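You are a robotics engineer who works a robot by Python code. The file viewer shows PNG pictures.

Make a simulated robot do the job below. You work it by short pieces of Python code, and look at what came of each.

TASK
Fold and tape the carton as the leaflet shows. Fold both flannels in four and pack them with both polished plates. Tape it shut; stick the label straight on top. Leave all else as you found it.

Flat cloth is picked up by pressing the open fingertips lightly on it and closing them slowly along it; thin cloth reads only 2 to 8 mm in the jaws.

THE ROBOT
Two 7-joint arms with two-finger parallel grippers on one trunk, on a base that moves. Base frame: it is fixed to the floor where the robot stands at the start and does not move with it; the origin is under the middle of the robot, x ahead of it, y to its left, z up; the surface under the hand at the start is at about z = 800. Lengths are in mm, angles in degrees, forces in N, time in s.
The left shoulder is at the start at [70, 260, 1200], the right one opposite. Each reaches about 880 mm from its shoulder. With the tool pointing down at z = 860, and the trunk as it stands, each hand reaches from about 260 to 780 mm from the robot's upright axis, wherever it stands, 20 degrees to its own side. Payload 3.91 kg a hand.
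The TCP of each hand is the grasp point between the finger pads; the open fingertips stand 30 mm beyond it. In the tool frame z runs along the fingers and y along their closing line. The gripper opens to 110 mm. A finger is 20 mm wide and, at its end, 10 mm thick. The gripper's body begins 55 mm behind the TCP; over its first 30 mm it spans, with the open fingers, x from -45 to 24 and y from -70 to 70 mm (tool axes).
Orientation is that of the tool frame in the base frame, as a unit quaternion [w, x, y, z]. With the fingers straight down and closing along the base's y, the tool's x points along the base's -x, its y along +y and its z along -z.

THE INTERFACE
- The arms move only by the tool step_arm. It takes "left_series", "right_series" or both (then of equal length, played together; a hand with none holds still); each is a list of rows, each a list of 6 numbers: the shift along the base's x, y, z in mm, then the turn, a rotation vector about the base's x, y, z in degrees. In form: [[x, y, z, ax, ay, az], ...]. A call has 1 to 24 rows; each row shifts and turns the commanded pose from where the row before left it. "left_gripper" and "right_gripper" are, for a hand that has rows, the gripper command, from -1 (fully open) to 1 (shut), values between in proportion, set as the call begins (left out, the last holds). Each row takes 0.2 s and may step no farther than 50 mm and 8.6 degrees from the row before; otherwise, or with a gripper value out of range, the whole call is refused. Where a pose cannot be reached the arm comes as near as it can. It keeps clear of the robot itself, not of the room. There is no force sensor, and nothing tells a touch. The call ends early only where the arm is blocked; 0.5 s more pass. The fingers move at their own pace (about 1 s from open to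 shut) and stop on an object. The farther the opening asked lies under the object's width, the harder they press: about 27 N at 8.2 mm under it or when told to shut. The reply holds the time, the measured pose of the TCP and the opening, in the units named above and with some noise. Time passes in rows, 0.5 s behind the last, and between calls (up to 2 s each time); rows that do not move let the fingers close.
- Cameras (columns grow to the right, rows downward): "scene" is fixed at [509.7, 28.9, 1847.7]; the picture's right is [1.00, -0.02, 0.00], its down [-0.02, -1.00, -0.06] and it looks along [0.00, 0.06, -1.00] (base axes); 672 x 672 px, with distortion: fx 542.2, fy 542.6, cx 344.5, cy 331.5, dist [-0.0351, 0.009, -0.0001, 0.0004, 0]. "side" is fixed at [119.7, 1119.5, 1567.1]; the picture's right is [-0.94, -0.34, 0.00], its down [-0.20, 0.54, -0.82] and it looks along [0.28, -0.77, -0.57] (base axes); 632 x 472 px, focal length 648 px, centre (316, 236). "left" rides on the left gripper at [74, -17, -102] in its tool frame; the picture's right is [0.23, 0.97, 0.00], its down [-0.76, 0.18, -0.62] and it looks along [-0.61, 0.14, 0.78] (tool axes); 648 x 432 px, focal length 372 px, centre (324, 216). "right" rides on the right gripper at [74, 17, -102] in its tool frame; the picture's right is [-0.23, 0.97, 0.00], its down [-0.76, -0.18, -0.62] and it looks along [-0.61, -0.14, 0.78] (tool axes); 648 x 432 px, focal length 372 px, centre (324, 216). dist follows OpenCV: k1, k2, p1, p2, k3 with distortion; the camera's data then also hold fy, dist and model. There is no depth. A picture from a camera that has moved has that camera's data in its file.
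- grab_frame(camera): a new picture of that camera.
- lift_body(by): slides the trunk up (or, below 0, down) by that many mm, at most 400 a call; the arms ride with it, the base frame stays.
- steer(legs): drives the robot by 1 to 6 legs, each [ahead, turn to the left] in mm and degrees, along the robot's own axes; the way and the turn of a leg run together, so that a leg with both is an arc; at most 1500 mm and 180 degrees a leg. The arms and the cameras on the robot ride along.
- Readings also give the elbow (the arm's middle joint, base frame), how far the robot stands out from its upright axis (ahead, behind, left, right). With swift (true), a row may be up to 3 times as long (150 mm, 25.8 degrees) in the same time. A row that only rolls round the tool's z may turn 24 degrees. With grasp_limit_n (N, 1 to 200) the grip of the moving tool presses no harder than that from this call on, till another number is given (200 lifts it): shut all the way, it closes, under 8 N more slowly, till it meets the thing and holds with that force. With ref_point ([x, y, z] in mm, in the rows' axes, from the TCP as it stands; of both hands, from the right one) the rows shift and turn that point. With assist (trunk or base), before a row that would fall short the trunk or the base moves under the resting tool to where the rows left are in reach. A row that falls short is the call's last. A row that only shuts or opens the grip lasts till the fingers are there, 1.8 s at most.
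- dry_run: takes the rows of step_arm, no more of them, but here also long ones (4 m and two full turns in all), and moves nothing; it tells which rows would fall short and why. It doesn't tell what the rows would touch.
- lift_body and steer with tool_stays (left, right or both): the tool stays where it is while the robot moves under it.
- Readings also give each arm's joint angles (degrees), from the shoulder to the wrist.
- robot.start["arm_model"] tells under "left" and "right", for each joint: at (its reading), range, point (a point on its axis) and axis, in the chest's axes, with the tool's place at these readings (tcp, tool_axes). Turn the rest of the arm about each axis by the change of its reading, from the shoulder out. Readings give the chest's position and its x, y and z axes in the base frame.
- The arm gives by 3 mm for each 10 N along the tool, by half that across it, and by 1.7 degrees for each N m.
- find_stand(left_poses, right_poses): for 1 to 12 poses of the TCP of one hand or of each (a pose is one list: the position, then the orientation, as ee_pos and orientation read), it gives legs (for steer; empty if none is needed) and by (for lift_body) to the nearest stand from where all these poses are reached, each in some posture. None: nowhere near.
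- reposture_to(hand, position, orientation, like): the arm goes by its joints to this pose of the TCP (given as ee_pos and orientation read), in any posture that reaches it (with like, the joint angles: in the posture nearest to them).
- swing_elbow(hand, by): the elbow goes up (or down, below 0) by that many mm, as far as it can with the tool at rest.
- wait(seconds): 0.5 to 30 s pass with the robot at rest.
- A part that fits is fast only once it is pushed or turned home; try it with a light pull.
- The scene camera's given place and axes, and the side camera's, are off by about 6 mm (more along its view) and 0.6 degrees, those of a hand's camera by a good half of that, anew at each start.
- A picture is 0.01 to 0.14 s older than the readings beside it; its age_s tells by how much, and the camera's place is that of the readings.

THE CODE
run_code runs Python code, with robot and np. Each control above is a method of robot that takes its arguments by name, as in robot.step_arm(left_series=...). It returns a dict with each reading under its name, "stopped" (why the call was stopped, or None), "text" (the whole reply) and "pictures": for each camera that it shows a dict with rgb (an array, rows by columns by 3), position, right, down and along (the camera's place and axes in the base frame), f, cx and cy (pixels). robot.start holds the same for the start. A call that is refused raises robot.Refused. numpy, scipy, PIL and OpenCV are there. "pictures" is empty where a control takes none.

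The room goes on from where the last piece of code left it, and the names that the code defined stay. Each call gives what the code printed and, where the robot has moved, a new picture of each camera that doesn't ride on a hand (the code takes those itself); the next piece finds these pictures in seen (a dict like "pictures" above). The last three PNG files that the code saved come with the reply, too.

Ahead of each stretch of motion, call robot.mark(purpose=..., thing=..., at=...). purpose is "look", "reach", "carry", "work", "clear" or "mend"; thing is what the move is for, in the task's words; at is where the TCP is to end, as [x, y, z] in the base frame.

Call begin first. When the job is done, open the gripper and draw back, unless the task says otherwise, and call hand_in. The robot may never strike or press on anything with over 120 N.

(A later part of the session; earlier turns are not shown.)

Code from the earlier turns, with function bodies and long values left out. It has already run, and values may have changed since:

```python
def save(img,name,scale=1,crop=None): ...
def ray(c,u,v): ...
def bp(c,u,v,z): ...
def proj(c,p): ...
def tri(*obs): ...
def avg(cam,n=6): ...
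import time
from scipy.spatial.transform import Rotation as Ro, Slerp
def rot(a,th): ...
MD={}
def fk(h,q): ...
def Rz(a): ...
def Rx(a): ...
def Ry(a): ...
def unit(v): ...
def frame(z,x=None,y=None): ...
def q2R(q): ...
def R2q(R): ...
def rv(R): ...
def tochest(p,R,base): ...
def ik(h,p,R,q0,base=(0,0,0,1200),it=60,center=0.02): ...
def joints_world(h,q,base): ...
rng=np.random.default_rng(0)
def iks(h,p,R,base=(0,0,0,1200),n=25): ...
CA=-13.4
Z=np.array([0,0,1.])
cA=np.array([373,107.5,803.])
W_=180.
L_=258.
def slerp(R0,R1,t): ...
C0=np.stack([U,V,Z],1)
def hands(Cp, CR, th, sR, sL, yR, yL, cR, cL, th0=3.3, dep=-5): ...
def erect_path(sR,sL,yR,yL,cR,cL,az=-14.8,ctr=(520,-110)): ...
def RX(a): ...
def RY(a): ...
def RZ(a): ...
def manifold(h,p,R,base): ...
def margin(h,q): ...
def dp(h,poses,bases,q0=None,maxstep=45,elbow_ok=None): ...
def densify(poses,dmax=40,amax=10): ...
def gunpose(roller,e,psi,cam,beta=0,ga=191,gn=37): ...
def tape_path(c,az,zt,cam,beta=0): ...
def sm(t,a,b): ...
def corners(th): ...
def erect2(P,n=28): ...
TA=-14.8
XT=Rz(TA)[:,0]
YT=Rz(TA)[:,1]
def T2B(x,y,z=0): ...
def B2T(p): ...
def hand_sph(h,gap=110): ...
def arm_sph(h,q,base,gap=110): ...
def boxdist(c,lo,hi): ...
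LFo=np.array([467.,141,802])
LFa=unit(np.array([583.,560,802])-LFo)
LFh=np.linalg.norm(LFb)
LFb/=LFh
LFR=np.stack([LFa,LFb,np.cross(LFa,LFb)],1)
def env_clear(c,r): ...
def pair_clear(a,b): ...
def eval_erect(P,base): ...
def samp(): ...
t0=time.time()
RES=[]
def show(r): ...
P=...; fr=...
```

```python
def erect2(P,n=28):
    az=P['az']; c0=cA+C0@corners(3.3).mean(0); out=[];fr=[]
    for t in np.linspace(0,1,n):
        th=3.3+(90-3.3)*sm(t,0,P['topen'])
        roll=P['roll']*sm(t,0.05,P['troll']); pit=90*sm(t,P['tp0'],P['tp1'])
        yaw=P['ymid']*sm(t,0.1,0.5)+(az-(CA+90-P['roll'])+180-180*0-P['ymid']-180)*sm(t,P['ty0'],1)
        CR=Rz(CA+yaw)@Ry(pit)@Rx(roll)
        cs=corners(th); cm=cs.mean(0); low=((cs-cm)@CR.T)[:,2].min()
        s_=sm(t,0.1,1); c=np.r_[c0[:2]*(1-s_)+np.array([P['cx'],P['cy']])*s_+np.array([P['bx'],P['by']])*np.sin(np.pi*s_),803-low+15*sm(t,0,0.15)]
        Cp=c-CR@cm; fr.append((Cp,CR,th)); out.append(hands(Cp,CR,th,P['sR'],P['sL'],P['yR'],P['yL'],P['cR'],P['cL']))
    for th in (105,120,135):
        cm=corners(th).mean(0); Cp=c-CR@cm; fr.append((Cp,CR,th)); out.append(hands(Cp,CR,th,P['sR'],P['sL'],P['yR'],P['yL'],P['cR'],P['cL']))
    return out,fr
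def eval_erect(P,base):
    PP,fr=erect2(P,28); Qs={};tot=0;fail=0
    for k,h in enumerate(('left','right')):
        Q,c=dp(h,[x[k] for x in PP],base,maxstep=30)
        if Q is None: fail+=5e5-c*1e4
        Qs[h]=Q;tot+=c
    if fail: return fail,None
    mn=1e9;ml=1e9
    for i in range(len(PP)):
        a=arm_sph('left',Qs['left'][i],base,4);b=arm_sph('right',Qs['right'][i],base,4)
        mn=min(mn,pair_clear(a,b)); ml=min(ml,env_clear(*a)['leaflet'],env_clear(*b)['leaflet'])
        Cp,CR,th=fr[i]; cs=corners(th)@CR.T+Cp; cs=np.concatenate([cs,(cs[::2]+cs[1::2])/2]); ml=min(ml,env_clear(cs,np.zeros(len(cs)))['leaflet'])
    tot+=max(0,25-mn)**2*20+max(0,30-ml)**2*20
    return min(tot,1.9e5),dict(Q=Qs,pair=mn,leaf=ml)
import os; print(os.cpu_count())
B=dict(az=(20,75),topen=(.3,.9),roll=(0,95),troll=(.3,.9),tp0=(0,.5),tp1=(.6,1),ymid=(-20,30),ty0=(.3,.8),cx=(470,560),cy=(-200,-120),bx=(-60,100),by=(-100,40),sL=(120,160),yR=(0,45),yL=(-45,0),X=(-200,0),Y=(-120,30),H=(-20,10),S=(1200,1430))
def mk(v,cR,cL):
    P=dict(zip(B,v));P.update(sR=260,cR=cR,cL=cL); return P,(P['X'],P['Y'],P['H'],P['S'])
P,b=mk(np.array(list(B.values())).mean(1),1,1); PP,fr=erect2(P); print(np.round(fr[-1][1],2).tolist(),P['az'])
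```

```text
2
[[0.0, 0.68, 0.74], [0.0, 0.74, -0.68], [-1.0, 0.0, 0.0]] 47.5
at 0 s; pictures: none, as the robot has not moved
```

```python
def hands2(Cp,CR,th,P,dep=-5):
    # short flaps: left = top short flap (hinged at left fold), right = bottom short flap (hinged at s=L_)
    t=np.radians(th); d=np.array([0,-np.cos(t),np.sin(t)])
    Rw=Rx(-th)
    pl=np.array([dep,0,0])+d*P['sL']+Rw@[0,0,5]; pr=np.array([dep,-L_,0])+d*P['sR']
    Rl=Rw@frame(Rz(P['yL'])[:,0],x=[0,P['cL'],0]); Rr=Rw@frame(Rz(P['yR'])[:,0],x=[0,P['cR'],0])
    return (Cp+CR@pl,CR@Rl),(Cp+CR@pr,CR@Rr)
def erect2(P,n=28):
    az=P['az']; c0=cA+C0@corners(3.3).mean(0); out=[];fr=[]
    for t in np.linspace(0,1,n):
        th=3.3+(90-3.3)*sm(t,0,P['topen'])
        roll=P['roll']*sm(t,0.05,P['troll']); pit=90*sm(t,P['tp0'],P['tp1'])
        yaw=P['ymid']*sm(t,0.1,0.5)+(az-(CA+90-P['roll'])-P['ymid'])*sm(t,P['ty0'],1)
        CR=Rz(CA+yaw)@Ry(pit)@Rx(roll)
        cs=corners(th); cm=cs.mean(0); low=((cs-cm)@CR.T)[:,2].min()
        s_=sm(t,0.1,1); c=np.r_[c0[:2]*(1-s_)+np.array([P['cx'],P['cy']])*s_+np.array([P['bx'],P['by']])*np.sin(np.pi*s_),803-low+15*sm(t,0,0.15)]
        Cp=c-CR@cm; fr.append((Cp,CR,th)); out.append(hands2(Cp,CR,th,P))
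    for th in (105,120,135):
        CR2=CR@Rx((th-90)*0.5)
        cm=corners(th).mean(0); Cp=c-CR2@cm; fr.append((Cp,CR2,th)); out.append(hands2(Cp,CR2,th,P))
    return out,fr
B=dict(az=(115,125),topen=(.3,.9),roll=(-30,30),troll=(.3,.9),tp0=(0.1,.5),tp1=(.6,1),ymid=(-20,30),ty0=(.3,.8),cx=(520,524),cy=(-160,-156),bx=(-60,100),by=(-100,40),yR=(0,35),yL=(-35,0),X=(-200,0),Y=(-100,30),H=(-25,0),S=(1250,1430))
def mk(v,cR,cL):
    P=dict(zip(B,v));P.update(sR=28,sL=150,cR=cR,cL=cL); return P,(P['X'],P['Y'],P['H'],P['S'])
lo_,hi_=np.array(list(B.values())).T
t0=time.time();RES=[]
while time.time()-t0<80:
    P,b=mk(rng.uniform(lo_,hi_),rng.choice([1,-1]),rng.choice([1,-1])); c,inf=eval_erect(P,b); RES.append((c,P,b,inf))
RES.sort(key=lambda r:r[0]); print(len(RES),sum(r[3] is not None for r in RES))
for r in RES[:12]: show(r)
```

```text
1552 0
210000 {'az': 120.83, 'topen': 0.84, 'roll': 12.16, 'troll': 0.86, 'tp0': 0.29, 'tp1': 0.89, 'ymid': 19.61, 'ty0': 0.65, 'cx': 523.64, 'cy': -159.31, 'bx': 51.22, 'by': -71.64, 'yR': 1.54, 'yL': -26.12, 'X': -172.99, 'Y': -63.54, 'H': -1.69, 'S': 1422.83, 'sR': 28, 'sL': 150, 'cR': 1, 'cL': -1} [-173.  -64.   -2. 1423.] None
270000 {'az': 120.57, 'topen': 0.53, 'roll': 14.88, 'troll': 0.85, 'tp0': 0.2, 'tp1': 0.98, 'ymid': 9.83, 'ty0': 0.76, 'cx': 521.95, 'cy': -156.15, 'bx': 98.48, 'by': 6.96, 'yR': 18.36, 'yL': -32.39, 'X': -184.07, 'Y': 21.03, 'H': -6.18, 'S': 1402.39, 'sR': 28, 'sL': 150, 'cR': 1, 'cL': 1} [-184.   21.   -6. 1402.] None
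280000 {'az': 119.58, 'topen': 0.79, 'roll': -14.32, 'troll': 0.49, 'tp0': 0.48, 'tp1': 0.94, 'ymid': 3.87, 'ty0': 0.71, 'cx': 523.89, 'cy': -158.18, 'bx': 66.21, 'by': -23.17, 'yR': 26.02, 'yL': -6.96, 'X': -162.06, 'Y': 29.38, 'H': -10.7, 'S': 1426.04, 'sR': 28, 'sL': 150, 'cR': 1, 'cL': 1} [-162.   29.  -11. 1426.] None
290000 {'az': 124.39, 'topen': 0.64, 'roll': -12.66, 'troll': 0.32, 'tp0': 0.39, 'tp1': 0.95, 'ymid': -16.13, 'ty0': 0.34, 'cx': 523.02, 'cy': -156.64, 'bx': 82.04, 'by': 16.71, 'yR': 33.37, 'yL': -12.36, 'X': -181.97, 'Y': -53.34, 'H': -3.86, 'S': 1405.58, 'sR': 28, 'sL': 150, 'cR': -1, 'cL': 1} [-182.  -53.   -4. 1406.] None
290000 {'az': 121.64, 'topen': 0.55, 'roll': -14.41, 'troll': 0.45, 'tp0': 0.41, 'tp1': 0.86, 'ymid': -13.46, 'ty0': 0.51, 'cx': 523.7, 'cy': -159.45, 'bx': 52.98, 'by': 1.94, 'yR': 17.54, 'yL': -22.73, 'X': -185.83, 'Y': -16.72, 'H': -17.33, 'S': 1409.94, 'sR': 28, 'sL': 150, 'cR': 1, 'cL': 1} [-186.  -17.  -17. 1410.] None
300000 {'az': 117.98, 'topen': 0.81, 'roll': -0.37, 'troll': 0.82, 'tp0': 0.25, 'tp1': 0.9, 'ymid': -4.02, 'ty0': 0.63, 'cx': 521.99, 'cy': -156.03, 'bx': -5.61, 'by': -70.99, 'yR': 32.96, 'yL': -24.07, 'X': -174.36, 'Y': -1.29, 'H': -17.92, 'S': 1407.57, 'sR': 28, 'sL': 150, 'cR': 1, 'cL': 1} [-174.   -1.  -18. 1408.] None
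310000 {'az': 124.0, 'topen': 0.79, 'roll': 9.09, 'troll': 0.55, 'tp0': 0.46, 'tp1': 0.83, 'ymid': -11.54, 'ty0': 0.62, 'cx': 522.92, 'cy': -156.55, 'bx': 48.1, 'by': -4.7, 'yR': 17.52, 'yL': -15.69, 'X': -179.0, 'Y': -91.57, 'H': -6.54, 'S': 1397.02, 'sR': 28, 'sL': 150, 'cR': 1, 'cL': 1} [-179.  -92.   -7. 1397.] None
320000 {'az': 115.38, 'topen': 0.34, 'roll': 10.17, 'troll': 0.38, 'tp0': 0.29, 'tp1': 0.96, 'ymid': 22.22, 'ty0': 0.54, 'cx': 520.46, 'cy': -157.18, 'bx': 85.69, 'by': -55.7, 'yR': 11.59, 'yL': -32.25, 'X': -59.78, 'Y': -28.01, 'H': -4.17, 'S': 1415.39, 'sR': 28, 'sL': 150, 'cR': -1, 'cL': -1} [ -60.  -28.   -4. 1415.] None
320000 {'az': 124.64, 'topen': 0.68, 'roll': -21.28, 'troll': 0.51, 'tp0': 0.24, 'tp1': 0.74, 'ymid': 9.93, 'ty0': 0.42, 'cx': 522.06, 'cy': -158.62, 'bx': 84.41, 'by': -13.96, 'yR': 0.94, 'yL': -19.43, 'X': -176.83, 'Y': 18.12, 'H': -8.46, 'S': 1424.84, 'sR': 28, 'sL': 150, 'cR': 1, 'cL': 1} [-177.   18.   -8. 1425.] None
320000 {'az': 123.13, 'topen': 0.67, 'roll': 25.46, 'troll': 0.56, 'tp0': 0.37, 'tp1': 0.98, 'ymid': 14.45, 'ty0': 0.35, 'cx': 520.42, 'cy': -157.73, 'bx': 55.23, 'by': -43.39, 'yR': 2.06, 'yL': -33.65, 'X': -9.75, 'Y': -92.69, 'H': -14.29, 'S': 1401.36, 'sR': 28, 'sL': 150, 'cR': -1, 'cL': 1} [ -10.  -93.  -14. 1401.] None
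320000 {'az': 124.13, 'topen': 0.43, 'roll': -10.28, 'troll': 0.69, 'tp0': 0.38, 'tp1': 0.83, 'ymid': -1.73, 'ty0': 0.66, 'cx': 522.29, 'cy': -159.26, 'bx': 52.07, 'by': -68.69, 'yR': 16.22, 'yL': -17.51, 'X': -120.63, 'Y': 27.68, 'H': -4.75, 'S': 1418.12, 'sR': 28, 'sL': 150, 'cR': -1, 'cL': 1} [-121.   28.   -5. 1418.] None
320000 {'az': 124.62, 'topen': 0.84, 'roll': 21.76, 'troll': 0.3, 'tp0': 0.1, 'tp1': 0.8, 'ymid': 2.16, 'ty0': 0.43, 'cx': 522.15, 'cy': -157.51, 'bx': -6.43, 'by': 9.67, 'yR': 34.99, 'yL': -26.64, 'X': -183.91, 'Y': -60.04, 'H': -13.15, 'S': 1412.52, 'sR': 28, 'sL': 150, 'cR': -1, 'cL': 1} [-184.  -60.  -13. 1413.] None
at 0 s; pictures: none, as the robot has not moved
```

```python
def best(h,p,R,b):
    q,E=manifold(h,p,R,b)
    if len(q)==0: return -9
    lo,hi=MD[h]['rg'].T; return int(np.minimum(q-lo,hi-q)[:,:6].min(1).max())
for dz in (-250,-320,-400,-480):
  print('dz',dz)
  for y in (-50,-150,-260):
    s=''
    for pit in (30,45,60,75,90):
        s+=' | '+' '.join('%3d'%best('right',[x,y,1400+dz],Ry(pit)@frame([1,0,0],x=[0,0,-1]),(0,0,0,1400)) for x in (350,420,490,560,630,700))
    print('%4d'%y,s)
c,P,b,_=RES[1]; PP,fr=erect2(P,28)
for i,x in enumerate(PP):
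        s=''
        for k,h in enumerate(('left','right')):
            q,E=manifold(h,*x[k],b)
            s+=f" {h} {np.round(x[k][0]).astype(int)} z{np.round(x[k][1][:,2]*10).astype(int)} n={len(q)} "+(str(np.round(q[margin(h,q).argmax()]).astype(int)) if len(q) else '')
        if i>8: print(i,s)
```

```text
dz -250
 -50  |  -9  -9   6  17  28  37 |  -9  -9   4  17  19  27 |   0  -9  17  23  17  23 |   6  19  24  13  23  16 |  14  26  23  21  16   9
-150  |  -9  -9   7  19  33  48 |  -9  -9   7  16  23  32 |  -9   1  -9   7  26  27 |  -9   8  21  13  23  24 |   4  18  -9  20  19  13
-260  |  -9  -9   3  16  29  44 |  -9  -9   5  19  32  36 |  -9  -9  -9  21  26  30 |  -9   1   5  20  24  24 |   0  -9  21  19  18  11
dz -320
 -50  |   4   0  12  24  37  37 |  -9   3  12  21  30  32 |  -9   8  17  22  25  24 |  -9  15  20   8  23  15 |  18  22  15  23  16   9
-150  |  -9   5  15  27  39  50 |  -9   4  15  25  33  39 |  -9   5  19  10  28  31 |   1  -9  11  25  26  25 |   8  17   6  23  21  18
-260  |  -9   2  -9  23  35  50 |  -9   0  -9  25  39  44 |  -9   3   6  28  30  34 |  -9  -9  17  23  27  27 |  -9  -9  20  21  20  17
dz -400
 -50  |  15  15  19  31  38  34 |   4  14  23  34  36  32 |   5  11  18  23  26  25 |  10  19  22  25  22  15 |  22  22  12  22  12  -9
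-150  |  -9  19  27  36  49  47 |   8  15  26  37  49  45 |   7  16  20  28  32  36 |  -9  20   5  27  27  27 |  17   2  21  25  22  18
-260  |   8  15  24  34  46  59 |   4  -9  21  33  47  55 |   3  13  25  33  36  39 |   6  18  25  27  30  30 |  -9  20  23  24  23  27
dz -480
 -50  |  21  22  24  33  33  28 |  14  24  36  39  34  27 |  19  25  32  33  30  22 |  15  21  21  25  22  10 |  20  11  24  20  12  -9
-150  |  28  34  35  41  46  41 |  23  28  38  48  48  41 |  20  29  36  41  40  35 |  17  17  26  31  32  24 |   9  23  25  26  23  -9
-260  |  25  30  38  48  59  53 |  19  26  34  44  58  53 |  16  25  36  44  45  47 |  19  29  32  33  35  34 |  22  26  27  27  26  -9
9  left [ 396  -20 1002] z[ 9 -4  3] n=48 [ 21   3 -69  58  56  20   1] right [ 356 -213  877] z[ 9  1 -4] n=49 [ 17  24 -65  81  35 -24  72]
10  left [ 417  -17 1032] z[ 9 -3  3] n=40 [ 23   4 -69  65  57  10   4] right [ 369 -223  899] z[ 9  0 -5] n=45 [ 24  29 -71  87  31 -35  73]
11  left [ 440  -14 1062] z[ 9 -3  3] n=41 [ 26   4 -68  71  57   0   6] right [ 381 -232  922] z[ 8  0 -5] n=45 [ 42  35 -93  91  24 -48  89]
12  left [ 464  -12 1089] z[10 -2  2] n=42 [ 29   4 -66  75  56 -10   6] right [ 393 -239  947] z[ 8  0 -6] n=42 [ 53  37 -97  95   4 -52 104]
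13  left [ 489  -11 1114] z[10 -2  1] n=62 [ 34   4 -68  78  57 -22   9] right [ 403 -244  973] z[ 7  0 -7] n=55 [ 40  35 -64  96 -21 -55  96]
14  left [ 514  -12 1135] z[10 -2  0] n=79 [ 41   6 -70  79  54 -35  14] right [ 410 -246  998] z[ 6  0 -8] n=73 [ 61  35 -84  95 -42 -49 128]
15  left [ 537  -16 1151] z[10 -2 -1] n=73 [  67   12 -106   80   44  -63   56] right [ 416 -246 1022] z[ 5  0 -8] n=92 [ 69  33 -87  92 -55 -40 140]
16  left [ 558  -20 1163] z[10 -2 -2] n=66 [ 70  14 -97  80  18 -63  72] right [ 421 -246 1044] z[ 4  0 -9] n=58 [ 77  31 -92  89 -61 -29 148]
17  left [ 575  -24 1169] z[ 9 -2 -3] n=65 [ 71  13 -88  77  -4 -60  83] right [ 423 -246 1062] z[ 3  0 -9] n=56 [ 84  28 -97  85 -64 -18 152]
18  left [ 590  -28 1171] z[ 9 -2 -4] n=65 [ 74  11 -83  71 -21 -55  92] right [ 425 -247 1078] z[  2   1 -10] n=43 [  88   25 -102   80  -66   -7  153]
19  left [ 602  -32 1167] z[ 8 -2 -5] n=68 [ 75   8 -78  63 -31 -50  94] right [ 425 -248 1090] z[  1   1 -10] n=22 [  94   22 -110   75  -65    5  155]
20  left [ 610  -36 1160] z[ 8 -2 -6] n=70 [ 76   4 -74  55 -38 -45  93] right [ 425 -250 1098] z[  0   1 -10] n=26 [  96   18 -115   69  -66   15  154]
21  left [ 615  -38 1150] z[ 7 -2 -7] n=74 [ 76   0 -69  45 -41 -42  89] right [ 426 -253 1103] z[ -1   1 -10] n=35 [  99   14 -123   63  -64   27  152]
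22  left [ 608  -35 1139] z[ 7 -1 -7] n=79 [ 74  -2 -63  41 -45 -48  90] right [ 436 -266 1106] z[ -1   1 -10] n=29 [  98    8 -131   48  -67   40  139]
23  left [ 590  -26 1127] z[ 6  0 -8] n=84 [ 71  -4 -54  42 -47 -60  93] right [ 457 -282 1107] z[ -2   0 -10] n=0 
24  left [ 564  -16 1117] z[ 6  1 -8] n=87 [ 67  -5 -47  45 -51 -72 103] right [ 483 -294 1107] z[ -3   0 -10] n=10 [  72   -3   -8   17   18 -106  -28]
25  left [ 537  -11 1110] z[ 5  2 -8] n=88 [ 57  -7 -38  57 -26 -91  84] right [ 508 -299 1106] z[ -3  -1 -10] n=0 
26  left [ 515  -10 1106] z[ 5  2 -8] n=90 [ 54  -8 -44  62  -1 -98  72] right [ 527 -299 1106] z[-3 -1 -9] n=0 
27  left [ 505  -10 1106] z[ 5  3 -8] n=89 [  54   -8  -50   62   19 -100   60] right [ 534 -299 1106] z[-3 -2 -9] n=0 
28  left [ 516    3 1106] z[ 4  3 -8] n=69 [  57   -9  -39   56  -20 -101   96] right [ 524 -313 1106] z[-2 -2 -9] n=0 
29  left [ 526   14 1106] z[ 4  4 -8] n=45 [  59   -9  -43   51   -3 -101   88] right [ 513 -325 1106] z[-2 -2 -9] n=0 
30  left [ 536   23 1106] z[ 3  4 -8] n=31 [ 63 -11 -41  41 -11 -99 100] right [ 503 -333 1106] z[-2 -3 -9] n=0
at 0 s; pictures: none, as the robot has not moved
```

```python
def dp2(h,poses,bases,q0=None,soft=18):
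    if not isinstance(bases,list): bases=[bases]*len(poses)
    prev=None;back=[];Qs=[];miss=0
    if q0 is not None: prev=(np.array([q0],float),np.zeros(1))
    for k,((p,R),b) in enumerate(zip(poses,bases)):
        q,E=manifold(h,p,R,b)
        if len(q)==0: miss+=1; continue
        c=np.maximum(0,soft-margin(h,q))**2*3+np.maximum(0,30-q[:,3])**2*3
        if prev is None: cost=c;back.append(None)
        else:
            d=np.abs(q[:,None]-prev[0][None]); M=(d**2).sum(-1)+10*np.maximum(0,d.max(-1)-20)**2+prev[1][None]
            back.append(M.argmin(1));cost=M.min(1)+c
        prev=(q,cost);Qs.append(q)
    if not Qs: return None,1e6
    i=prev[1].argmin();tot=prev[1][i];out=[]
    for q,b in zip(Qs[::-1],back[::-1]):
        out.append(q[i]); i=b[i] if b is not None else 0
    return (np.array(out[::-1]) if miss==0 else None),tot+miss*3e4
def eval_erect(P,base):
    PP,fr=erect2(P,24); Qs={};tot=0
    for k,h in enumerate(('left','right')):
        Q,c=dp2(h,[x[k] for x in PP],base); Qs[h]=Q;tot+=c
    if Qs['left'] is None or Qs['right'] is None: return tot+2e4,None
    mn=1e9;ml=1e9
    for i in range(len(PP)):
        a=arm_sph('left',Qs['left'][i],base,4);b=arm_sph('right',Qs['right'][i],base,4)
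        mn=min(mn,pair_clear(a,b)); ml=min(ml,env_clear(*a)['leaflet'],env_clear(*b)['leaflet'])
        Cp,CR,th=fr[i]; cs=corners(th)@CR.T+Cp; cs=np.concatenate([cs,(cs[::2]+cs[1::2])/2]); ml=min(ml,env_clear(cs,np.zeros(len(cs)))['leaflet'])
    tot+=min(1e4,max(0,30-mn)**2*20)+min(1e4,max(0,35-ml)**2*20)+abs(base[0])*3+abs(base[1]-np.tan(np.radians(base[2]/2))*base[0])*10+abs(base[2])*20
    return tot,dict(Q=Qs,pair=mn,leaf=ml)
B=dict(az=(112,125),topen=(.3,.9),roll=(-30,30),troll=(.3,.9),tp0=(0.1,.5),tp1=(.6,1),ymid=(-20,30),ty0=(.3,.8),cx=(520,524),cy=(-160,-156),bx=(-60,120),by=(-100,40),yR=(-20,20),yL=(-35,5),X=(-200,0),Y=(-60,30),H=(-25,0),S=(1330,1425))
def cem(f,lo,hi,T,mu=None,sd=None,n=30,k=7):
    mu=(lo+hi)/2 if mu is None else mu; sd=(hi-lo)/3.5 if sd is None else sd; t0=time.time();el=[]
    while time.time()-t0<T:
        X=np.clip(mu+sd*rng.standard_normal((n,len(lo))),lo,hi); el=sorted(el[:3]+[(f(x),x) for x in X],key=lambda a:a[0])[:k]
        E=np.array([e[1] for e in el]); mu=0.3*mu+0.7*E.mean(0); sd=0.7*sd+0.3*E.std(0)*1.2
    return el[0][1]
lo_,hi_=np.array(list(B.values())).T
RES=[]
for cR,cL in ((1,1),(1,-1),(-1,1),(-1,-1)):
    x=cem(lambda x:eval_erect(*mk(x,cR,cL))[0],lo_,hi_,35); P,b=mk(x,cR,cL); c,inf=eval_erect(P,b); RES.append((c,P,b,inf)); show(RES[-1])
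```

```text
11703 {'az': 116.99, 'topen': 0.9, 'roll': -4.85, 'troll': 0.57, 'tp0': 0.1, 'tp1': 1.0, 'ymid': 16.25, 'ty0': 0.55, 'cx': 521.1, 'cy': -158.66, 'bx': 103.41, 'by': -60.97, 'yR': -3.45, 'yL': -30.07, 'X': -200.0, 'Y': 16.65, 'H': -6.21, 'S': 1382.77, 'sR': 28, 'sL': 150, 'cR': 1, 'cL': 1} [-200.   17.   -6. 1383.] (21, 69, [9, 8])
149839 {'az': 114.0, 'topen': 0.78, 'roll': -1.46, 'troll': 0.54, 'tp0': 0.29, 'tp1': 0.94, 'ymid': 10.61, 'ty0': 0.38, 'cx': 521.6, 'cy': -158.76, 'bx': 85.54, 'by': -100.0, 'yR': -6.12, 'yL': -13.81, 'X': -176.79, 'Y': -0.56, 'H': -11.77, 'S': 1384.94, 'sR': 28, 'sL': 150, 'cR': 1, 'cL': -1} [-177.   -1.  -12. 1385.] (-17, 70, [0, 2])
17166 {'az': 116.08, 'topen': 0.81, 'roll': 22.79, 'troll': 0.9, 'tp0': 0.25, 'tp1': 0.91, 'ymid': 18.25, 'ty0': 0.42, 'cx': 521.43, 'cy': -159.81, 'bx': 88.26, 'by': 16.49, 'yR': 4.06, 'yL': -35.0, 'X': -163.03, 'Y': -7.83, 'H': -5.62, 'S': 1405.78, 'sR': 28, 'sL': 150, 'cR': -1, 'cL': 1} [-163.   -8.   -6. 1406.] (67, 61, [13, 3])
158256 {'az': 116.53, 'topen': 0.77, 'roll': 30.0, 'troll': 0.59, 'tp0': 0.4, 'tp1': 0.87, 'ymid': 4.51, 'ty0': 0.49, 'cx': 520.61, 'cy': -159.41, 'bx': 80.68, 'by': 5.08, 'yR': 7.46, 'yL': -20.55, 'X': -50.84, 'Y': 30.0, 'H': -7.1, 'S': 1425.0, 'sR': 28, 'sL': 150, 'cR': -1, 'cL': -1} [ -51.   30.   -7. 1425.] (49, 64, [0, 6])
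at 0 s; pictures: none, as the robot has not moved
```

```python
B=dict(az=(100,108),topen=(.3,.7),roll=(-20,20),troll=(.3,.9),tp0=(0.2,.6),tp1=(.7,1),ymid=(-20,30),ty0=(.3,.8),cx=(498,504),cy=(-165,-160),bx=(-60,140),by=(-100,40),yR=(-10,20),yL=(-35,5),X=(-220,0),Y=(-20,60),H=(-18,-12),S=(1330,1425))
lo_,hi_=np.array(list(B.values())).T
RES=[]
for cR,cL in ((1,1),(-1,1)):
    x=cem(lambda x:eval_erect(*mk(x,cR,cL))[0],lo_,hi_,60); P,b=mk(x,cR,cL); c,inf=eval_erect(P,b); RES.append((c,P,b,inf)); show(RES[-1])
    if inf: print(np.round(np.c_[inf['Q']['left'],inf['Q']['right']]).astype(int))
```

```text
9711 {'az': 108.0, 'topen': 0.7, 'roll': 2.17, 'troll': 0.68, 'tp0': 0.2, 'tp1': 0.99, 'ymid': 17.96, 'ty0': 0.3, 'cx': 501.69, 'cy': -165.0, 'bx': 140.0, 'by': -61.49, 'yR': 1.54, 'yL': -31.28, 'X': -193.17, 'Y': 33.19, 'H': -12.0, 'S': 1399.47, 'sR': 28, 'sL': 150, 'cR': 1, 'cL': 1} [-193.   33.  -12. 1399.] (33, 69, [13, 9])
[[  17   -1  -59   28   34   41  -48    8  -14  -11   35   18   46   88]
 [  18   -1  -63   29   38   39  -44    7  -13  -13   37   20   44   88]
 [  17    2  -66   34   41   36  -40    5  -13  -13   42   19   41   84]
 [  17    3  -68   38   43   34  -36    4  -12  -14   45   19   38   80]
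 [  18    1  -69   36   49   34  -28    4  -11  -12   47   14   37   72]
 [  19   -3  -68   31   54   35  -20    6  -10  -10   48    9   35   64]
 [  21   -5  -69   30   58   31  -12    7   -7   -9   51    4   29   56]
 [  23   -5  -70   35   60   22   -8    8   -5   -7   57   -1   19   48]
 [  26   -6  -75   40   64   10   -2   10   -3   -3   62   -8    8   40]
 [  31   -7  -78   43   66   -4    4   14   -1    1   66  -15   -5   33]
 [  37   -9  -81   44   68  -18   10   18    1    3   68  -20  -18   28]
 [  42  -10  -81   46   68  -30   14   24    2    5   69  -26  -30   24]
 [  48  -10  -81   47   66  -43   20   30    3    8   69  -31  -42   20]
 [  53  -10  -81   48   62  -55   27   37    3   10   66  -36  -54   16]
 [  56   -9  -79   50   57  -65   32   43    2   13   62  -40  -65   12]
 [  58   -9  -74   52   51  -72   35   49    1   14   58  -40  -75    8]
 [  59   -8  -68   54   47  -78   36   53    0   14   53  -39  -82    5]
 [  59   -7  -63   57   42  -83   36   57    0   12   48  -37  -88    4]
 [  58   -6  -58   59   39  -87   36   61   -1   10   43  -35  -92    4]
 [  56   -5  -53   61   36  -91   36   64   -1    7   37  -33  -95    3]
 [  55   -5  -50   63   34  -94   36   66   -2    5   33  -29  -97    0]
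 [  54   -4  -47   64   33  -96   36   68   -3    3   30  -25  -98   -3]
 [  53   -4  -46   65   33  -97   36   69   -4    1   27  -24  -98   -4]
 [  53   -4  -46   65   33  -97   36   70   -3    1   24  -27  -97    0]
 [  55   -4  -46   60   32  -98   43   69   -2    5   27  -42 -100    4]
 [  58   -6  -45   52   32  -97   48   69    0    8   26  -56 -101    8]
 [  61   -9  -44   43   30  -95   55   69    1   11   26  -67 -102    9]]
10507 {'az': 103.54, 'topen': 0.65, 'roll': 9.96, 'troll': 0.41, 'tp0': 0.24, 'tp1': 1.0, 'ymid': 19.17, 'ty0': 0.55, 'cx': 499.34, 'cy': -165.0, 'bx': 137.24, 'by': -57.07, 'yR': -2.73, 'yL': -17.07, 'X': -189.59, 'Y': 42.72, 'H': -15.68, 'S': 1382.16, 'sR': 28, 'sL': 150, 'cR': -1, 'cL': 1} [-190.   43.  -16. 1382.] (39, 68, [10, 7])
[[  16   -3  -72   31   59   18  -36    9  -15  -20   35   30   42  -84]
 [  16   -1  -73   35   59   16  -36    8  -15  -21   37   32   40  -84]
 [  16    2  -75   43   60   12  -36    7  -14  -24   41   33   38  -87]
 [  16    5  -77   50   61    9  -36    6  -13  -26   44   34   35  -90]
 [  16    5  -76   54   62    7  -35    7  -11  -25   45   30   34  -96]
 [  17    4  -75   55   63    6  -32    8  -10  -22   46   24   34 -104]
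 [  18    1  -71   56   64    5  -30   10   -8  -20   45   17   33 -112]
 [  20   -1  -70   59   65    1  -28   12   -5  -19   48   11   28 -120]
 [  22   -4  -67   62   66   -5  -26   14   -2  -17   52    4   20 -128]
 [  26   -6  -64   64   67  -12  -24   16    1  -14   58   -3    9 -136]
 [  32   -8  -64   64   69  -22  -19   19    4  -13   63   -9   -2 -142]
 [  37   -9  -62   65   70  -32  -15   22    5   -9   68  -16  -16 -148]
 [  43   -9  -61   65   69  -45  -10   25    5   -5   72  -22  -30 -152]
 [  49   -8  -61   64   67  -57   -4   30    5   -3   75  -28  -43 -152]
 [  54   -7  -58   63   62  -68    1   35    3    1   75  -37  -57 -152]
 [  57   -8  -54   61   57  -76    4   41    0    8   72  -46  -69 -152]
 [  59   -8  -50   59   52  -82    7   46   -3   13   68  -52  -81 -152]
 [  60   -8  -46   57   49  -88    8   52   -5   16   62  -56  -89 -152]
 [  60   -7  -43   58   44  -94   12   57   -5   17   54  -57  -95 -152]
 [  59   -7  -40   57   44  -98   12   61   -5   15   47  -57  -98 -152]
 [  59   -7  -37   57   45 -101   12   65   -4   11   38  -56  -98 -152]
 [  58   -6  -36   57   45 -103   12   68   -4    8   32  -51  -98 -156]
 [  57   -6  -35   58   46 -105   12   71   -4    4   26  -49  -95 -157]
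 [  57   -6  -34   58   46 -105   12   71   -4    4   25  -47  -95 -160]
 [  59   -7  -33   52   48 -103   16   70   -3    7   26  -59  -98 -158]
 [  61   -8  -31   46   45 -101   24   69   -3   13   28  -68 -102 -159]
 [  65   -9  -28   38   42  -97   32   69   -3   20   28  -77 -108 -160]]
at 0 s; pictures: none, as the robot has not moved
```

```python
ST=dict(robot.start)
def upd(r):
    for k,v in r.items():
        if k not in('pictures','text'): ST[k]=v
    if r.get('stopped'): print('STOPPED',r['stopped'])
    return r
def base_now():
    c=ST['chest position']; ax=np.array(ST['chest axes']); return (c[0],c[1],np.degrees(np.arctan2(ax[0][1],ax[0][0])),c[2])
def pose(h): return np.array(ST[h+'_ee_pos'],float),q2R(ST[h+'_orientation'])
def status():
    for h in ('left','right'):
        p,R=pose(h); print(h,p,'z',np.round(R[:,2],2).tolist(),'x',np.round(R[:,0],2).tolist(),'gap',ST[h+'_finger_gap'],'q',np.round(ST[h+'_joint angles']).astype(int).tolist())
    print('base',np.round(base_now(),1).tolist(),'t',ST['t'])
robot.mark(purpose='reach',thing='carton',at=[300,-40,830])
r=upd(robot.lift_body(by=180)); 
r=upd(robot.steer(legs=[[-165,-15]])); print(r['text']); status()
```

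```text
t: 5.0
left_ee_pos: [359.7, 38.4, 1152.4]
left_orientation: [-0.002, 0.131, 0.991, 0.001]
left_finger_gap: 110.0
left_joint angles: [100.3, 22.1, -97.9, 105.1, -83.8, 8.3, 172.5]
left_elbow: [345.0, 273.0, 1440.0]
right_ee_pos: [249.1, -444.8, 1138.0]
right_orientation: [-0.001, 0.13, 0.992, 0.0]
right_finger_gap: 110.0
right_joint angles: [101.1, 45.6, -103.0, 101.6, -83.6, 6.6, 145.5]
right_elbow: [46.0, -562.0, 1428.0]
trunk travel left (down, up): [-889.0, 51.0]
robot x, y, heading: [-164.8, 20.3, -14.9]
stands out: [570.0, 280.0, 440.0, 580.0]
chest position: [-163.0, 20.5, 1379.3]
chest axes: [[0.9664, -0.2572, -0.0004], [0.2572, 0.9664, 0.0004], [0.0003, -0.0005, 1.0]]
left [ 359.7   38.4 1152.4] z [-0.0, 0.0, -1.0] x [-0.97, 0.26, 0.0] gap 110.0 q [100, 22, -98, 105, -84, 8, 172]
right [ 249.1 -444.8 1138. ] z [-0.0, 0.0, -1.0] x [-0.97, 0.26, 0.0] gap 110.0 q [101, 46, -103, 102, -84, 7, 146]
base [-163.0, 20.5, -14.9, 1379.3] t 5.0
at 5 s; pictures: scene, side
```

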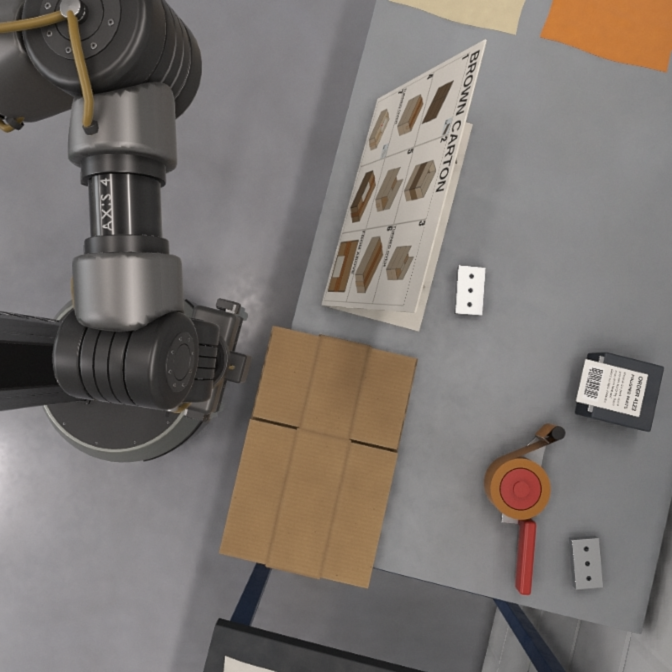

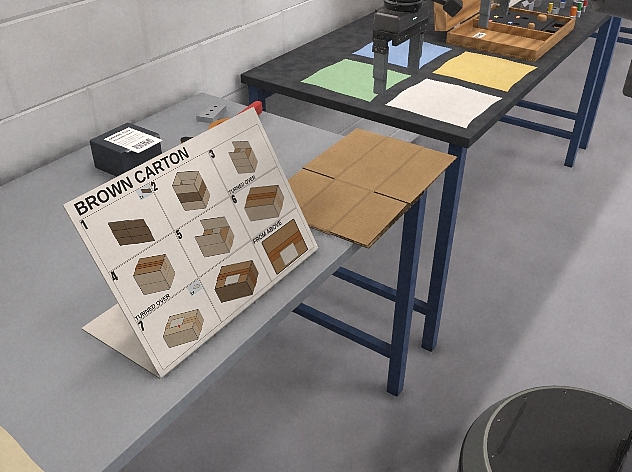

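```python
S1=seen['scene'];D1=seen['side']
save(D1,'d1.png',4,(280,0,632,160))
for n,(u,v) in {'w1':(385,104),'w2':(464,128),'w3':(502,98),'w4':(428,79),'g1':(302,80),'g2':(369,101),'y1':(433,72),'y2':(506,91),'y3':(538,67)}.items(): print(n,B2T(bp(D1,u,v,801)))
Rr=robot.grab_frame(camera='right')['pictures']['right']; Ll=robot.grab_frame(camera='left')['pictures']['left']
save(np.concatenate([Ll['rgb'],Rr['rgb']],1),'lr.png',1)
B=dict(az=(100,108),topen=(.3,.7),roll=(-20,20),troll=(.3,.9),tp0=(0.2,.6),tp1=(.7,1),ymid=(-20,30),ty0=(.3,.8),cx=(498,504),cy=(-165,-160),bx=(-60,140),by=(-100,40),yR=(-10,20),yL=(-35,5))
def mk(v,cR,cL):
    P=dict(zip(B,v));P.update(sR=28,sL=150,cR=cR,cL=cL); return P,base_now()
lo_,hi_=np.array(list(B.values())).T
RES=[]
for cR,cL in ((1,1),(-1,1)):
    x=cem(lambda x:eval_erect(*mk(x,cR,cL))[0],lo_,hi_,30); P,b=mk(x,cR,cL); c,inf=eval_erect(P,b); RES.append((c,P,b,inf)); show(RES[-1])
    if inf: print(np.round(np.c_[inf['Q']['left'],inf['Q']['right']]).astype(int)[::2])
```

```text
w1 [ 664.6 -445.3  801. ]
w2 [ 410.6 -428.2  801. ]
w3 [ 402.2 -679.5  801. ]
w4 [ 649.2 -689.8  801. ]
g1 [ 969.7 -458.   801. ]
g2 [ 713.8 -437.4  801. ]
y1 [ 663.1 -752.9  801. ]
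y2 [ 412.1 -736.8  801. ]
y3 [ 400.5 -988.5  801. ]
11498 {'az': 101.62, 'topen': 0.6, 'roll': 15.69, 'troll': 0.82, 'tp0': 0.26, 'tp1': 1.0, 'ymid': 14.14, 'ty0': 0.54, 'cx': 500.97, 'cy': -164.71, 'bx': 109.36, 'by': -68.68, 'yR': -1.77, 'yL': -35.0, 'sR': 28, 'sL': 150, 'cR': 1, 'cL': 1} [-163.   20.  -15. 1379.] (31, 69, [10, 9])
[[  19   10  -91   42   59   19  -28    7  -14  -37   34   50   35  113]
 [  20   13  -92   48   61   18  -26    7  -11  -46   38   55   28  112]
 [  20   13  -89   53   64   19  -20    8   -6  -55   42   59   20  104]
 [  18    7  -79   52   66   23  -12   14    0  -63   42   58   14   96]
 [  19    2  -71   57   67   20   -6   22   11  -76   52   54    0   87]
 [  24   -1  -65   68   66    5   -6   35   26  -89   71   45  -20   80]
 [  31   -3  -62   77   66  -18   -7   53   36  -98   89   23  -38   86]
 [  43   -3  -62   79   69  -45   -8   74   38 -103   96  -18  -40  117]
 [  54   -1  -68   76   70  -72   -3   86   34 -100   91  -47  -22  132]
 [  58    1  -66   75   66  -90    4   93   24 -104   77  -60   -2  129]
 [  56    3  -62   76   61  -99   12   98   11 -116   59  -64   17  120]
 [  53    5  -57   78   53 -103   20   98    0 -128   42  -66   32  111]
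 [  56    4  -58   72   56 -105   24   99    3 -126   48  -66   30  104]
 [  60   -1  -57   56   57 -104   32  102    9 -127   61  -62   27   96]]
13508 {'az': 103.12, 'topen': 0.51, 'roll': 13.59, 'troll': 0.67, 'tp0': 0.31, 'tp1': 0.93, 'ymid': 9.44, 'ty0': 0.34, 'cx': 500.79, 'cy': -165.0, 'bx': 137.73, 'by': -100.0, 'yR': -0.81, 'yL': -31.2, 'sR': 28, 'sL': 150, 'cR': -1, 'cL': 1} [-163.   20.  -15. 1379.] (58, 70, [9, 6])
[[  18    9  -87   44   58   18  -32    8  -13  -41   33   52   33  -64]
 [  17   12  -86   52   59   18  -30    7  -10  -49   39   57   25  -68]
 [  17   13  -81   58   62   20  -21   10   -5  -60   43   61   15  -79]
 [  17    7  -73   57   64   24   -8   16    1  -70   42   62    7  -89]
 [  20   -3  -62   49   67   28    6   24    6  -78   37   58    2  -96]
 [  26   -7  -61   55   67   10    8   37   22  -91   59   46  -15 -103]
 [  39   -8  -66   62   70  -22    2   55   36  -98   79   19  -28  -92]
 [  52   -9  -68   62   69  -55    2   76   38 -100   84  -21  -24  -68]
 [  58   -7  -62   62   60  -78    7   90   29 -105   73  -47   -4  -60]
 [  58   -4  -53   64   53  -91   12   97   13 -117   53  -59   18  -64]
 [  54    0  -48   71   45  -99   20   96   -4 -135   31  -64   41  -72]
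 [  51    4  -49   78   40 -105   28   96   -6 -136   29  -68   42  -76]
 [  52    4  -47   76   33 -106   40   98    1 -128   42  -68   33  -80]
 [  58    1  -49   62   36 -106   48  101    8 -127   57  -64   28  -88]]
at 5 s; pictures: d1.png, lr.png
```

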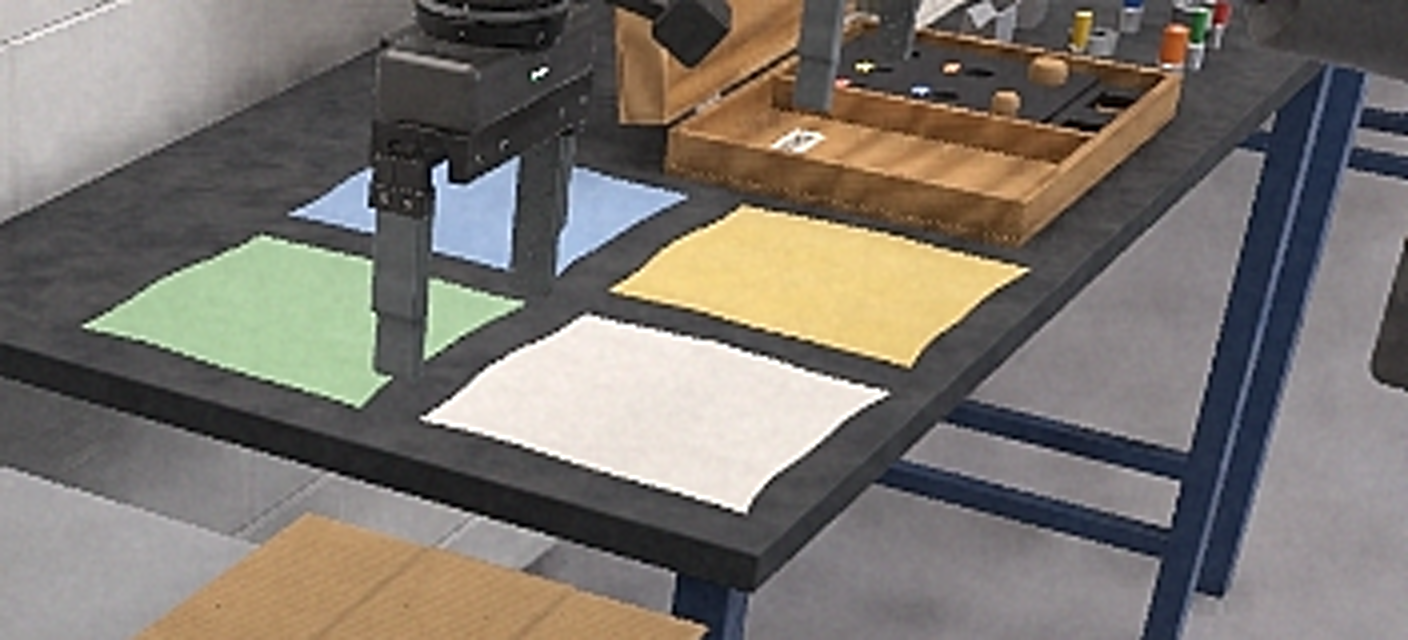

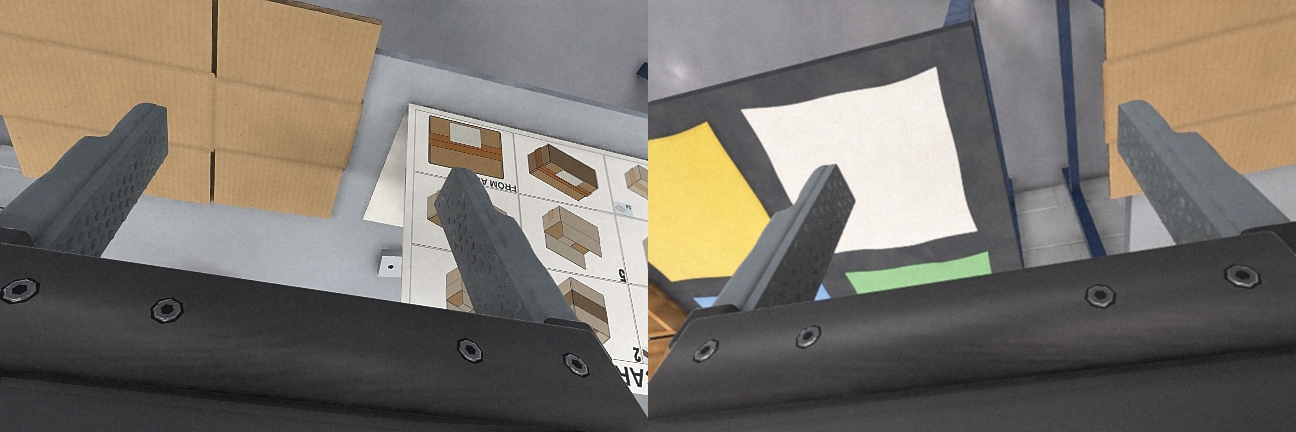

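```python
CMD={h:pose(h) for h in ('left','right')}
def sync(*hs):
    for h in hs or ('left','right'): CMD[h]=pose(h)
def rows_of(start,poses):
    out=[];p0,R0_=start
    for p,R in poses:
        out.append([float(x) for x in np.r_[p-p0,np.degrees(rv(R@R0_.T))]]);p0,R0_=p,R
    return out
def timed(paths,v=40,w=7.5,ease=True,nmin=1):
    # paths: hand -> equally long pose lists (start included); returns resampled lists
    hs=list(paths);n=len(paths[hs[0]]); seg=np.zeros(n-1)
    for h in hs:
        P_=paths[h]
        seg=np.maximum(seg,[max(np.linalg.norm(b[0]-a[0])/v,np.degrees(np.linalg.norm(rv(b[1]@a[1].T)))/w,1e-6) for a,b in zip(P_[:-1],P_[1:])])
    cum=np.r_[0,np.cumsum(seg)];T=cum[-1]
    N=max(nmin,int(np.ceil(T+(1.0 if ease and T>2 else 0))))
    wts=np.ones(N)
    if ease and N>3: wts[0]=wts[-1]=0.5
    ts=np.cumsum(wts)/wts.sum()*T; out={h:[] for h in hs}
    for t in ts:
        i=min(np.searchsorted(cum,t-1e-9,side='right')-1,n-2);f=min(1,(t-cum[i])/seg[i])
        for h in hs:
            a,b=paths[h][i],paths[h][i+1]; out[h].append((a[0]+(b[0]-a[0])*f,slerp(a[1],b[1],f)))
    return out
def spline(keys,n=40):
    # smooth curve through key poses
    from scipy.interpolate import PchipInterpolator as PI
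    from scipy.spatial.transform import RotationSpline
    k=np.linspace(0,1,len(keys));t=np.linspace(0,1,n)
    ps=PI(k,np.array([x[0] for x in keys]))(t)
    Rs=Slerp(k,Ro.from_matrix(np.array([x[1] for x in keys])))(t).as_matrix()
    return list(zip(ps,Rs))
def gcmd(gap): return float(np.clip(1-2*gap/110,-1,1))
def plan(left=None,right=None,v=40,w=7.5,ease=True,nmin=1,smooth=False):
    paths={}
    for h,P_ in (('left',left),('right',right)):
        if P_ is None: continue
        if isinstance(P_,tuple): P_=[P_]
        P_=[CMD[h]]+[(np.array(p,float),R) for p,R in P_]
        paths[h]=spline(P_) if smooth else P_
    return timed(paths,v,w,ease,nmin)
def dry(pl,show=True):
    kw={}
    for h in pl:
        P_=pl[h]
        if len(P_)>24: P_=[P_[int(round(i))] for i in np.linspace(len(P_)/24-1,len(P_)-1,24)]
        kw[h+'_series']=rows_of(CMD[h],P_)
    r=robot.dry_run(**kw)
    if show: print(r['text'])
    return r
def run(pl,gl=None,gr=None,hold=0,**extra):
    pl={h:list(P_)+[P_[-1]]*hold for h,P_ in pl.items()}
    n=len(next(iter(pl.values()))); k=int(np.ceil(n/24)); cuts=np.linspace(0,n,k+1).round().astype(int)
    for a,b in zip(cuts[:-1],cuts[1:]):
        kw=dict(extra)
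        for h in pl:
            kw[h+'_series']=rows_of(CMD[h],pl[h][a:b])
            g=gl if h=='left' else gr
            if g is not None and a==0: kw[h+'_gripper']=gcmd(g)
        r=upd(robot.step_arm(**kw)); global LAST; LAST=r
        for h in pl: CMD[h]=pl[h][b-1]
        err={h:(np.round(pose(h)[0]-CMD[h][0],1).tolist(),round(float(np.degrees(np.linalg.norm(rv(pose(h)[1]@CMD[h][1].T)))),1),ST[h+'_finger_gap']) for h in pl}
        print('err',err)
        if r.get('stopped'):
            print(r['text']); sync(*pl); return False
    return True
def check(pl,gaps=(110,110)):
    b=base_now();Qs={}
    for h in ('left','right'):
        q=np.array(ST[h+'_joint angles']);Q=[]
        if h in pl:
            Q,c=dp2(h,pl[h],b,q0=q)
            if Q is None: print(h,'infeasible'); return
        else: Q=[q]*len(next(iter(pl.values())))
        Qs[h]=np.array(Q)
    mn={}
    for i in range(len(Qs['left'])):
        a=arm_sph('left',Qs['left'][i],b,gaps[0]);c=arm_sph('right',Qs['right'][i],b,gaps[1])
        d={'pair':pair_clear(a,c)}; d.update({'L'+k:v for k,v in env_clear(*a).items()}); d.update({'R'+k:v for k,v in env_clear(*c).items()})
        for k,v in d.items():
            if v<mn.get(k,(1e9,))[0]: mn[k]=(round(v),i)
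    print('n',len(Qs['left']),{k:v for k,v in mn.items() if v[0]<80},{h:(round(margin(h,Qs[h]).min()),round(np.abs(np.diff(Qs[h],axis=0)).max()) if len(Qs[h])>1 else 0,np.round(Qs[h][-1]).astype(int).tolist()) for h in pl})
    return Qs
EP=dict(RES[0][1]); EP['yL']=-30; EP['yR']=0
PP,fr=erect2(EP,24); gL,gR=PP[0]
print(gL[0],gR[0])
preL=(gL[0]-gL[1][:,2]*70+Z*2,gL[1]); preR=(gR[0]-gR[1][:,2]*70+Z*2,gR[1])
midL=(np.array([310,60,960.]),slerp(CMD['left'][1],preL[1],0.5)); midR=(np.array([240,-270,960.]),slerp(CMD['right'][1],preR[1],0.5))
pl=plan([midL,preL],[midR,preR],smooth=True)
Qs=check(pl,(24,24)); dry(pl)
if Qs: print(np.round(np.c_[Qs['left'],Qs['right']]).astype(int))
```

```text
[333.5 -36.7 816.6] [ 301.9 -169.5  804.6]
left infeasible
left hand would fall short: row 2, 4, 6, 7, 8, 9, 10, 11, 12, 13, 14, 15, 16, 17, 18, 19 (row 2: joint 5, 7 at its end (1 is at the shoulder); short by 12.0 mm and 4.0 degrees; another posture of the arm reaches the last pose; with assist the robot looks for a place from which the rows are in reach)
at 5 s; pictures: scene, side
```

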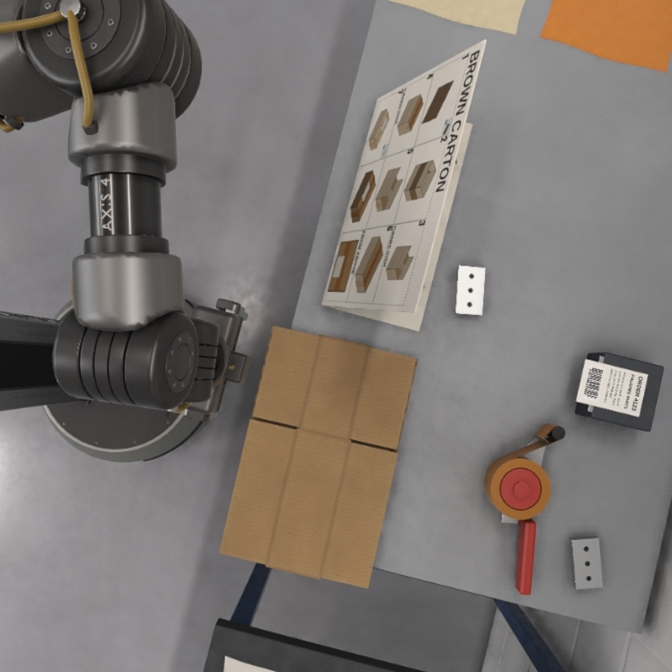

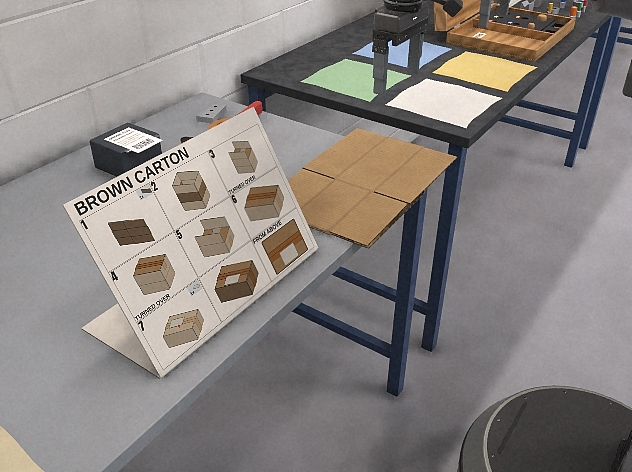

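```python
def fkw(h,q,b=None):
    b=b or base_now(); p,R,_,_=fk(h,q); B=Rz(b[2]); return B@p+[b[0],b[1],b[3]],B@R
def nearest(h,P_,like,b=None):
    b=b or base_now(); q,E=manifold(h,*P_,b)
    if len(q)==0: return None
    c=((q-like)**2).sum(1)+np.maximum(0,18-margin(h,q))**2*10
    return ik(h,*P_,q[c.argmin()],b,center=0)[0]
def jpath(h,goal,like=None,n=30,via=None,lift=0):
    q0=np.array(ST[h+'_joint angles'],float); q1=nearest(h,goal,q0 if like is None else np.array(like))
    ts=np.linspace(0,1,n)
    Q=q0+(q1-q0)*ts[:,None] if via is None else (1-ts[:,None])**2*q0+2*(ts*(1-ts))[:,None]*np.array(via)+ts[:,None]**2*q1
    P_=[fkw(h,q) for q in Q]
    d0=CMD[h][0]-P_[0][0];d1=goal[0]-P_[-1][0];r0=rv(CMD[h][1]@P_[0][1].T);r1=rv(goal[1]@P_[-1][1].T)
    return [(p+d0*(1-t)+d1*t+Z*lift*np.sin(np.pi*t),Ro.from_rotvec(r0*(1-t)+r1*t).as_matrix()@R) for (p,R),t in zip(P_,ts)][1:]
jl=jpath('left',preL,[19,10,-91,42,59,19,-28]); jr=jpath('right',preR,[7,-14,-37,34,50,35,113])
for a,b in list(zip(jl,jr))[::3]: print(a[0],b[0])
pl=plan(jl,jr,v=45,w=8)
Qs=check(pl,(24,24)); dry(pl)
```

```text
[ 351.2   15.1 1132.8] [ 267.5 -413.1 1121. ]
[ 328.3  -51.4 1085.4] [ 313.9 -314.5 1079.3]
[ 314.1 -108.8 1050.8] [ 349.  -219.4 1053.7]
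[ 311.1 -152.3 1022.6] [ 376.7 -139.8 1041.7]
[ 317.7 -178.   994.8] [ 399.9  -85.3 1035.7]
[ 329.2 -183.3  963.5] [ 417.3  -60.3 1024.4]
[ 338.9 -167.2  927.5] [422.7 -63.2 997.8]
[ 340.1 -131.   889. ] [405.9 -86.2 951.5]
[327.1 -77.6 852.4] [ 357.  -118.   889.8]
[296.8 -12.2 823.5] [ 270.6 -146.4  825.6]
n 29 {'pair': (-35, 15), 'Ltable': (26, 20), 'Rtable': (26, 25)} {'left': (2, 8, [14, 16, -95, 54, 67, 12, -33]), 'right': (10, 9, [2, -6, -61, 41, 67, 21, 124])}
left hand would fall short: row 10, 11 (row 10: the arm would meet the other arm; short by 15.0 mm and 8.0 degrees; another posture of the arm reaches the last pose; with assist the robot looks for a place from which the rows are in reach)
right hand would fall short: row 10 (row 10: the arm would meet the other arm; short by 14.0 mm and 4.0 degrees; another posture of the arm reaches the last pose; with assist the robot looks for a place from which the rows are in reach)
at 5 s; pictures: scene, side
```

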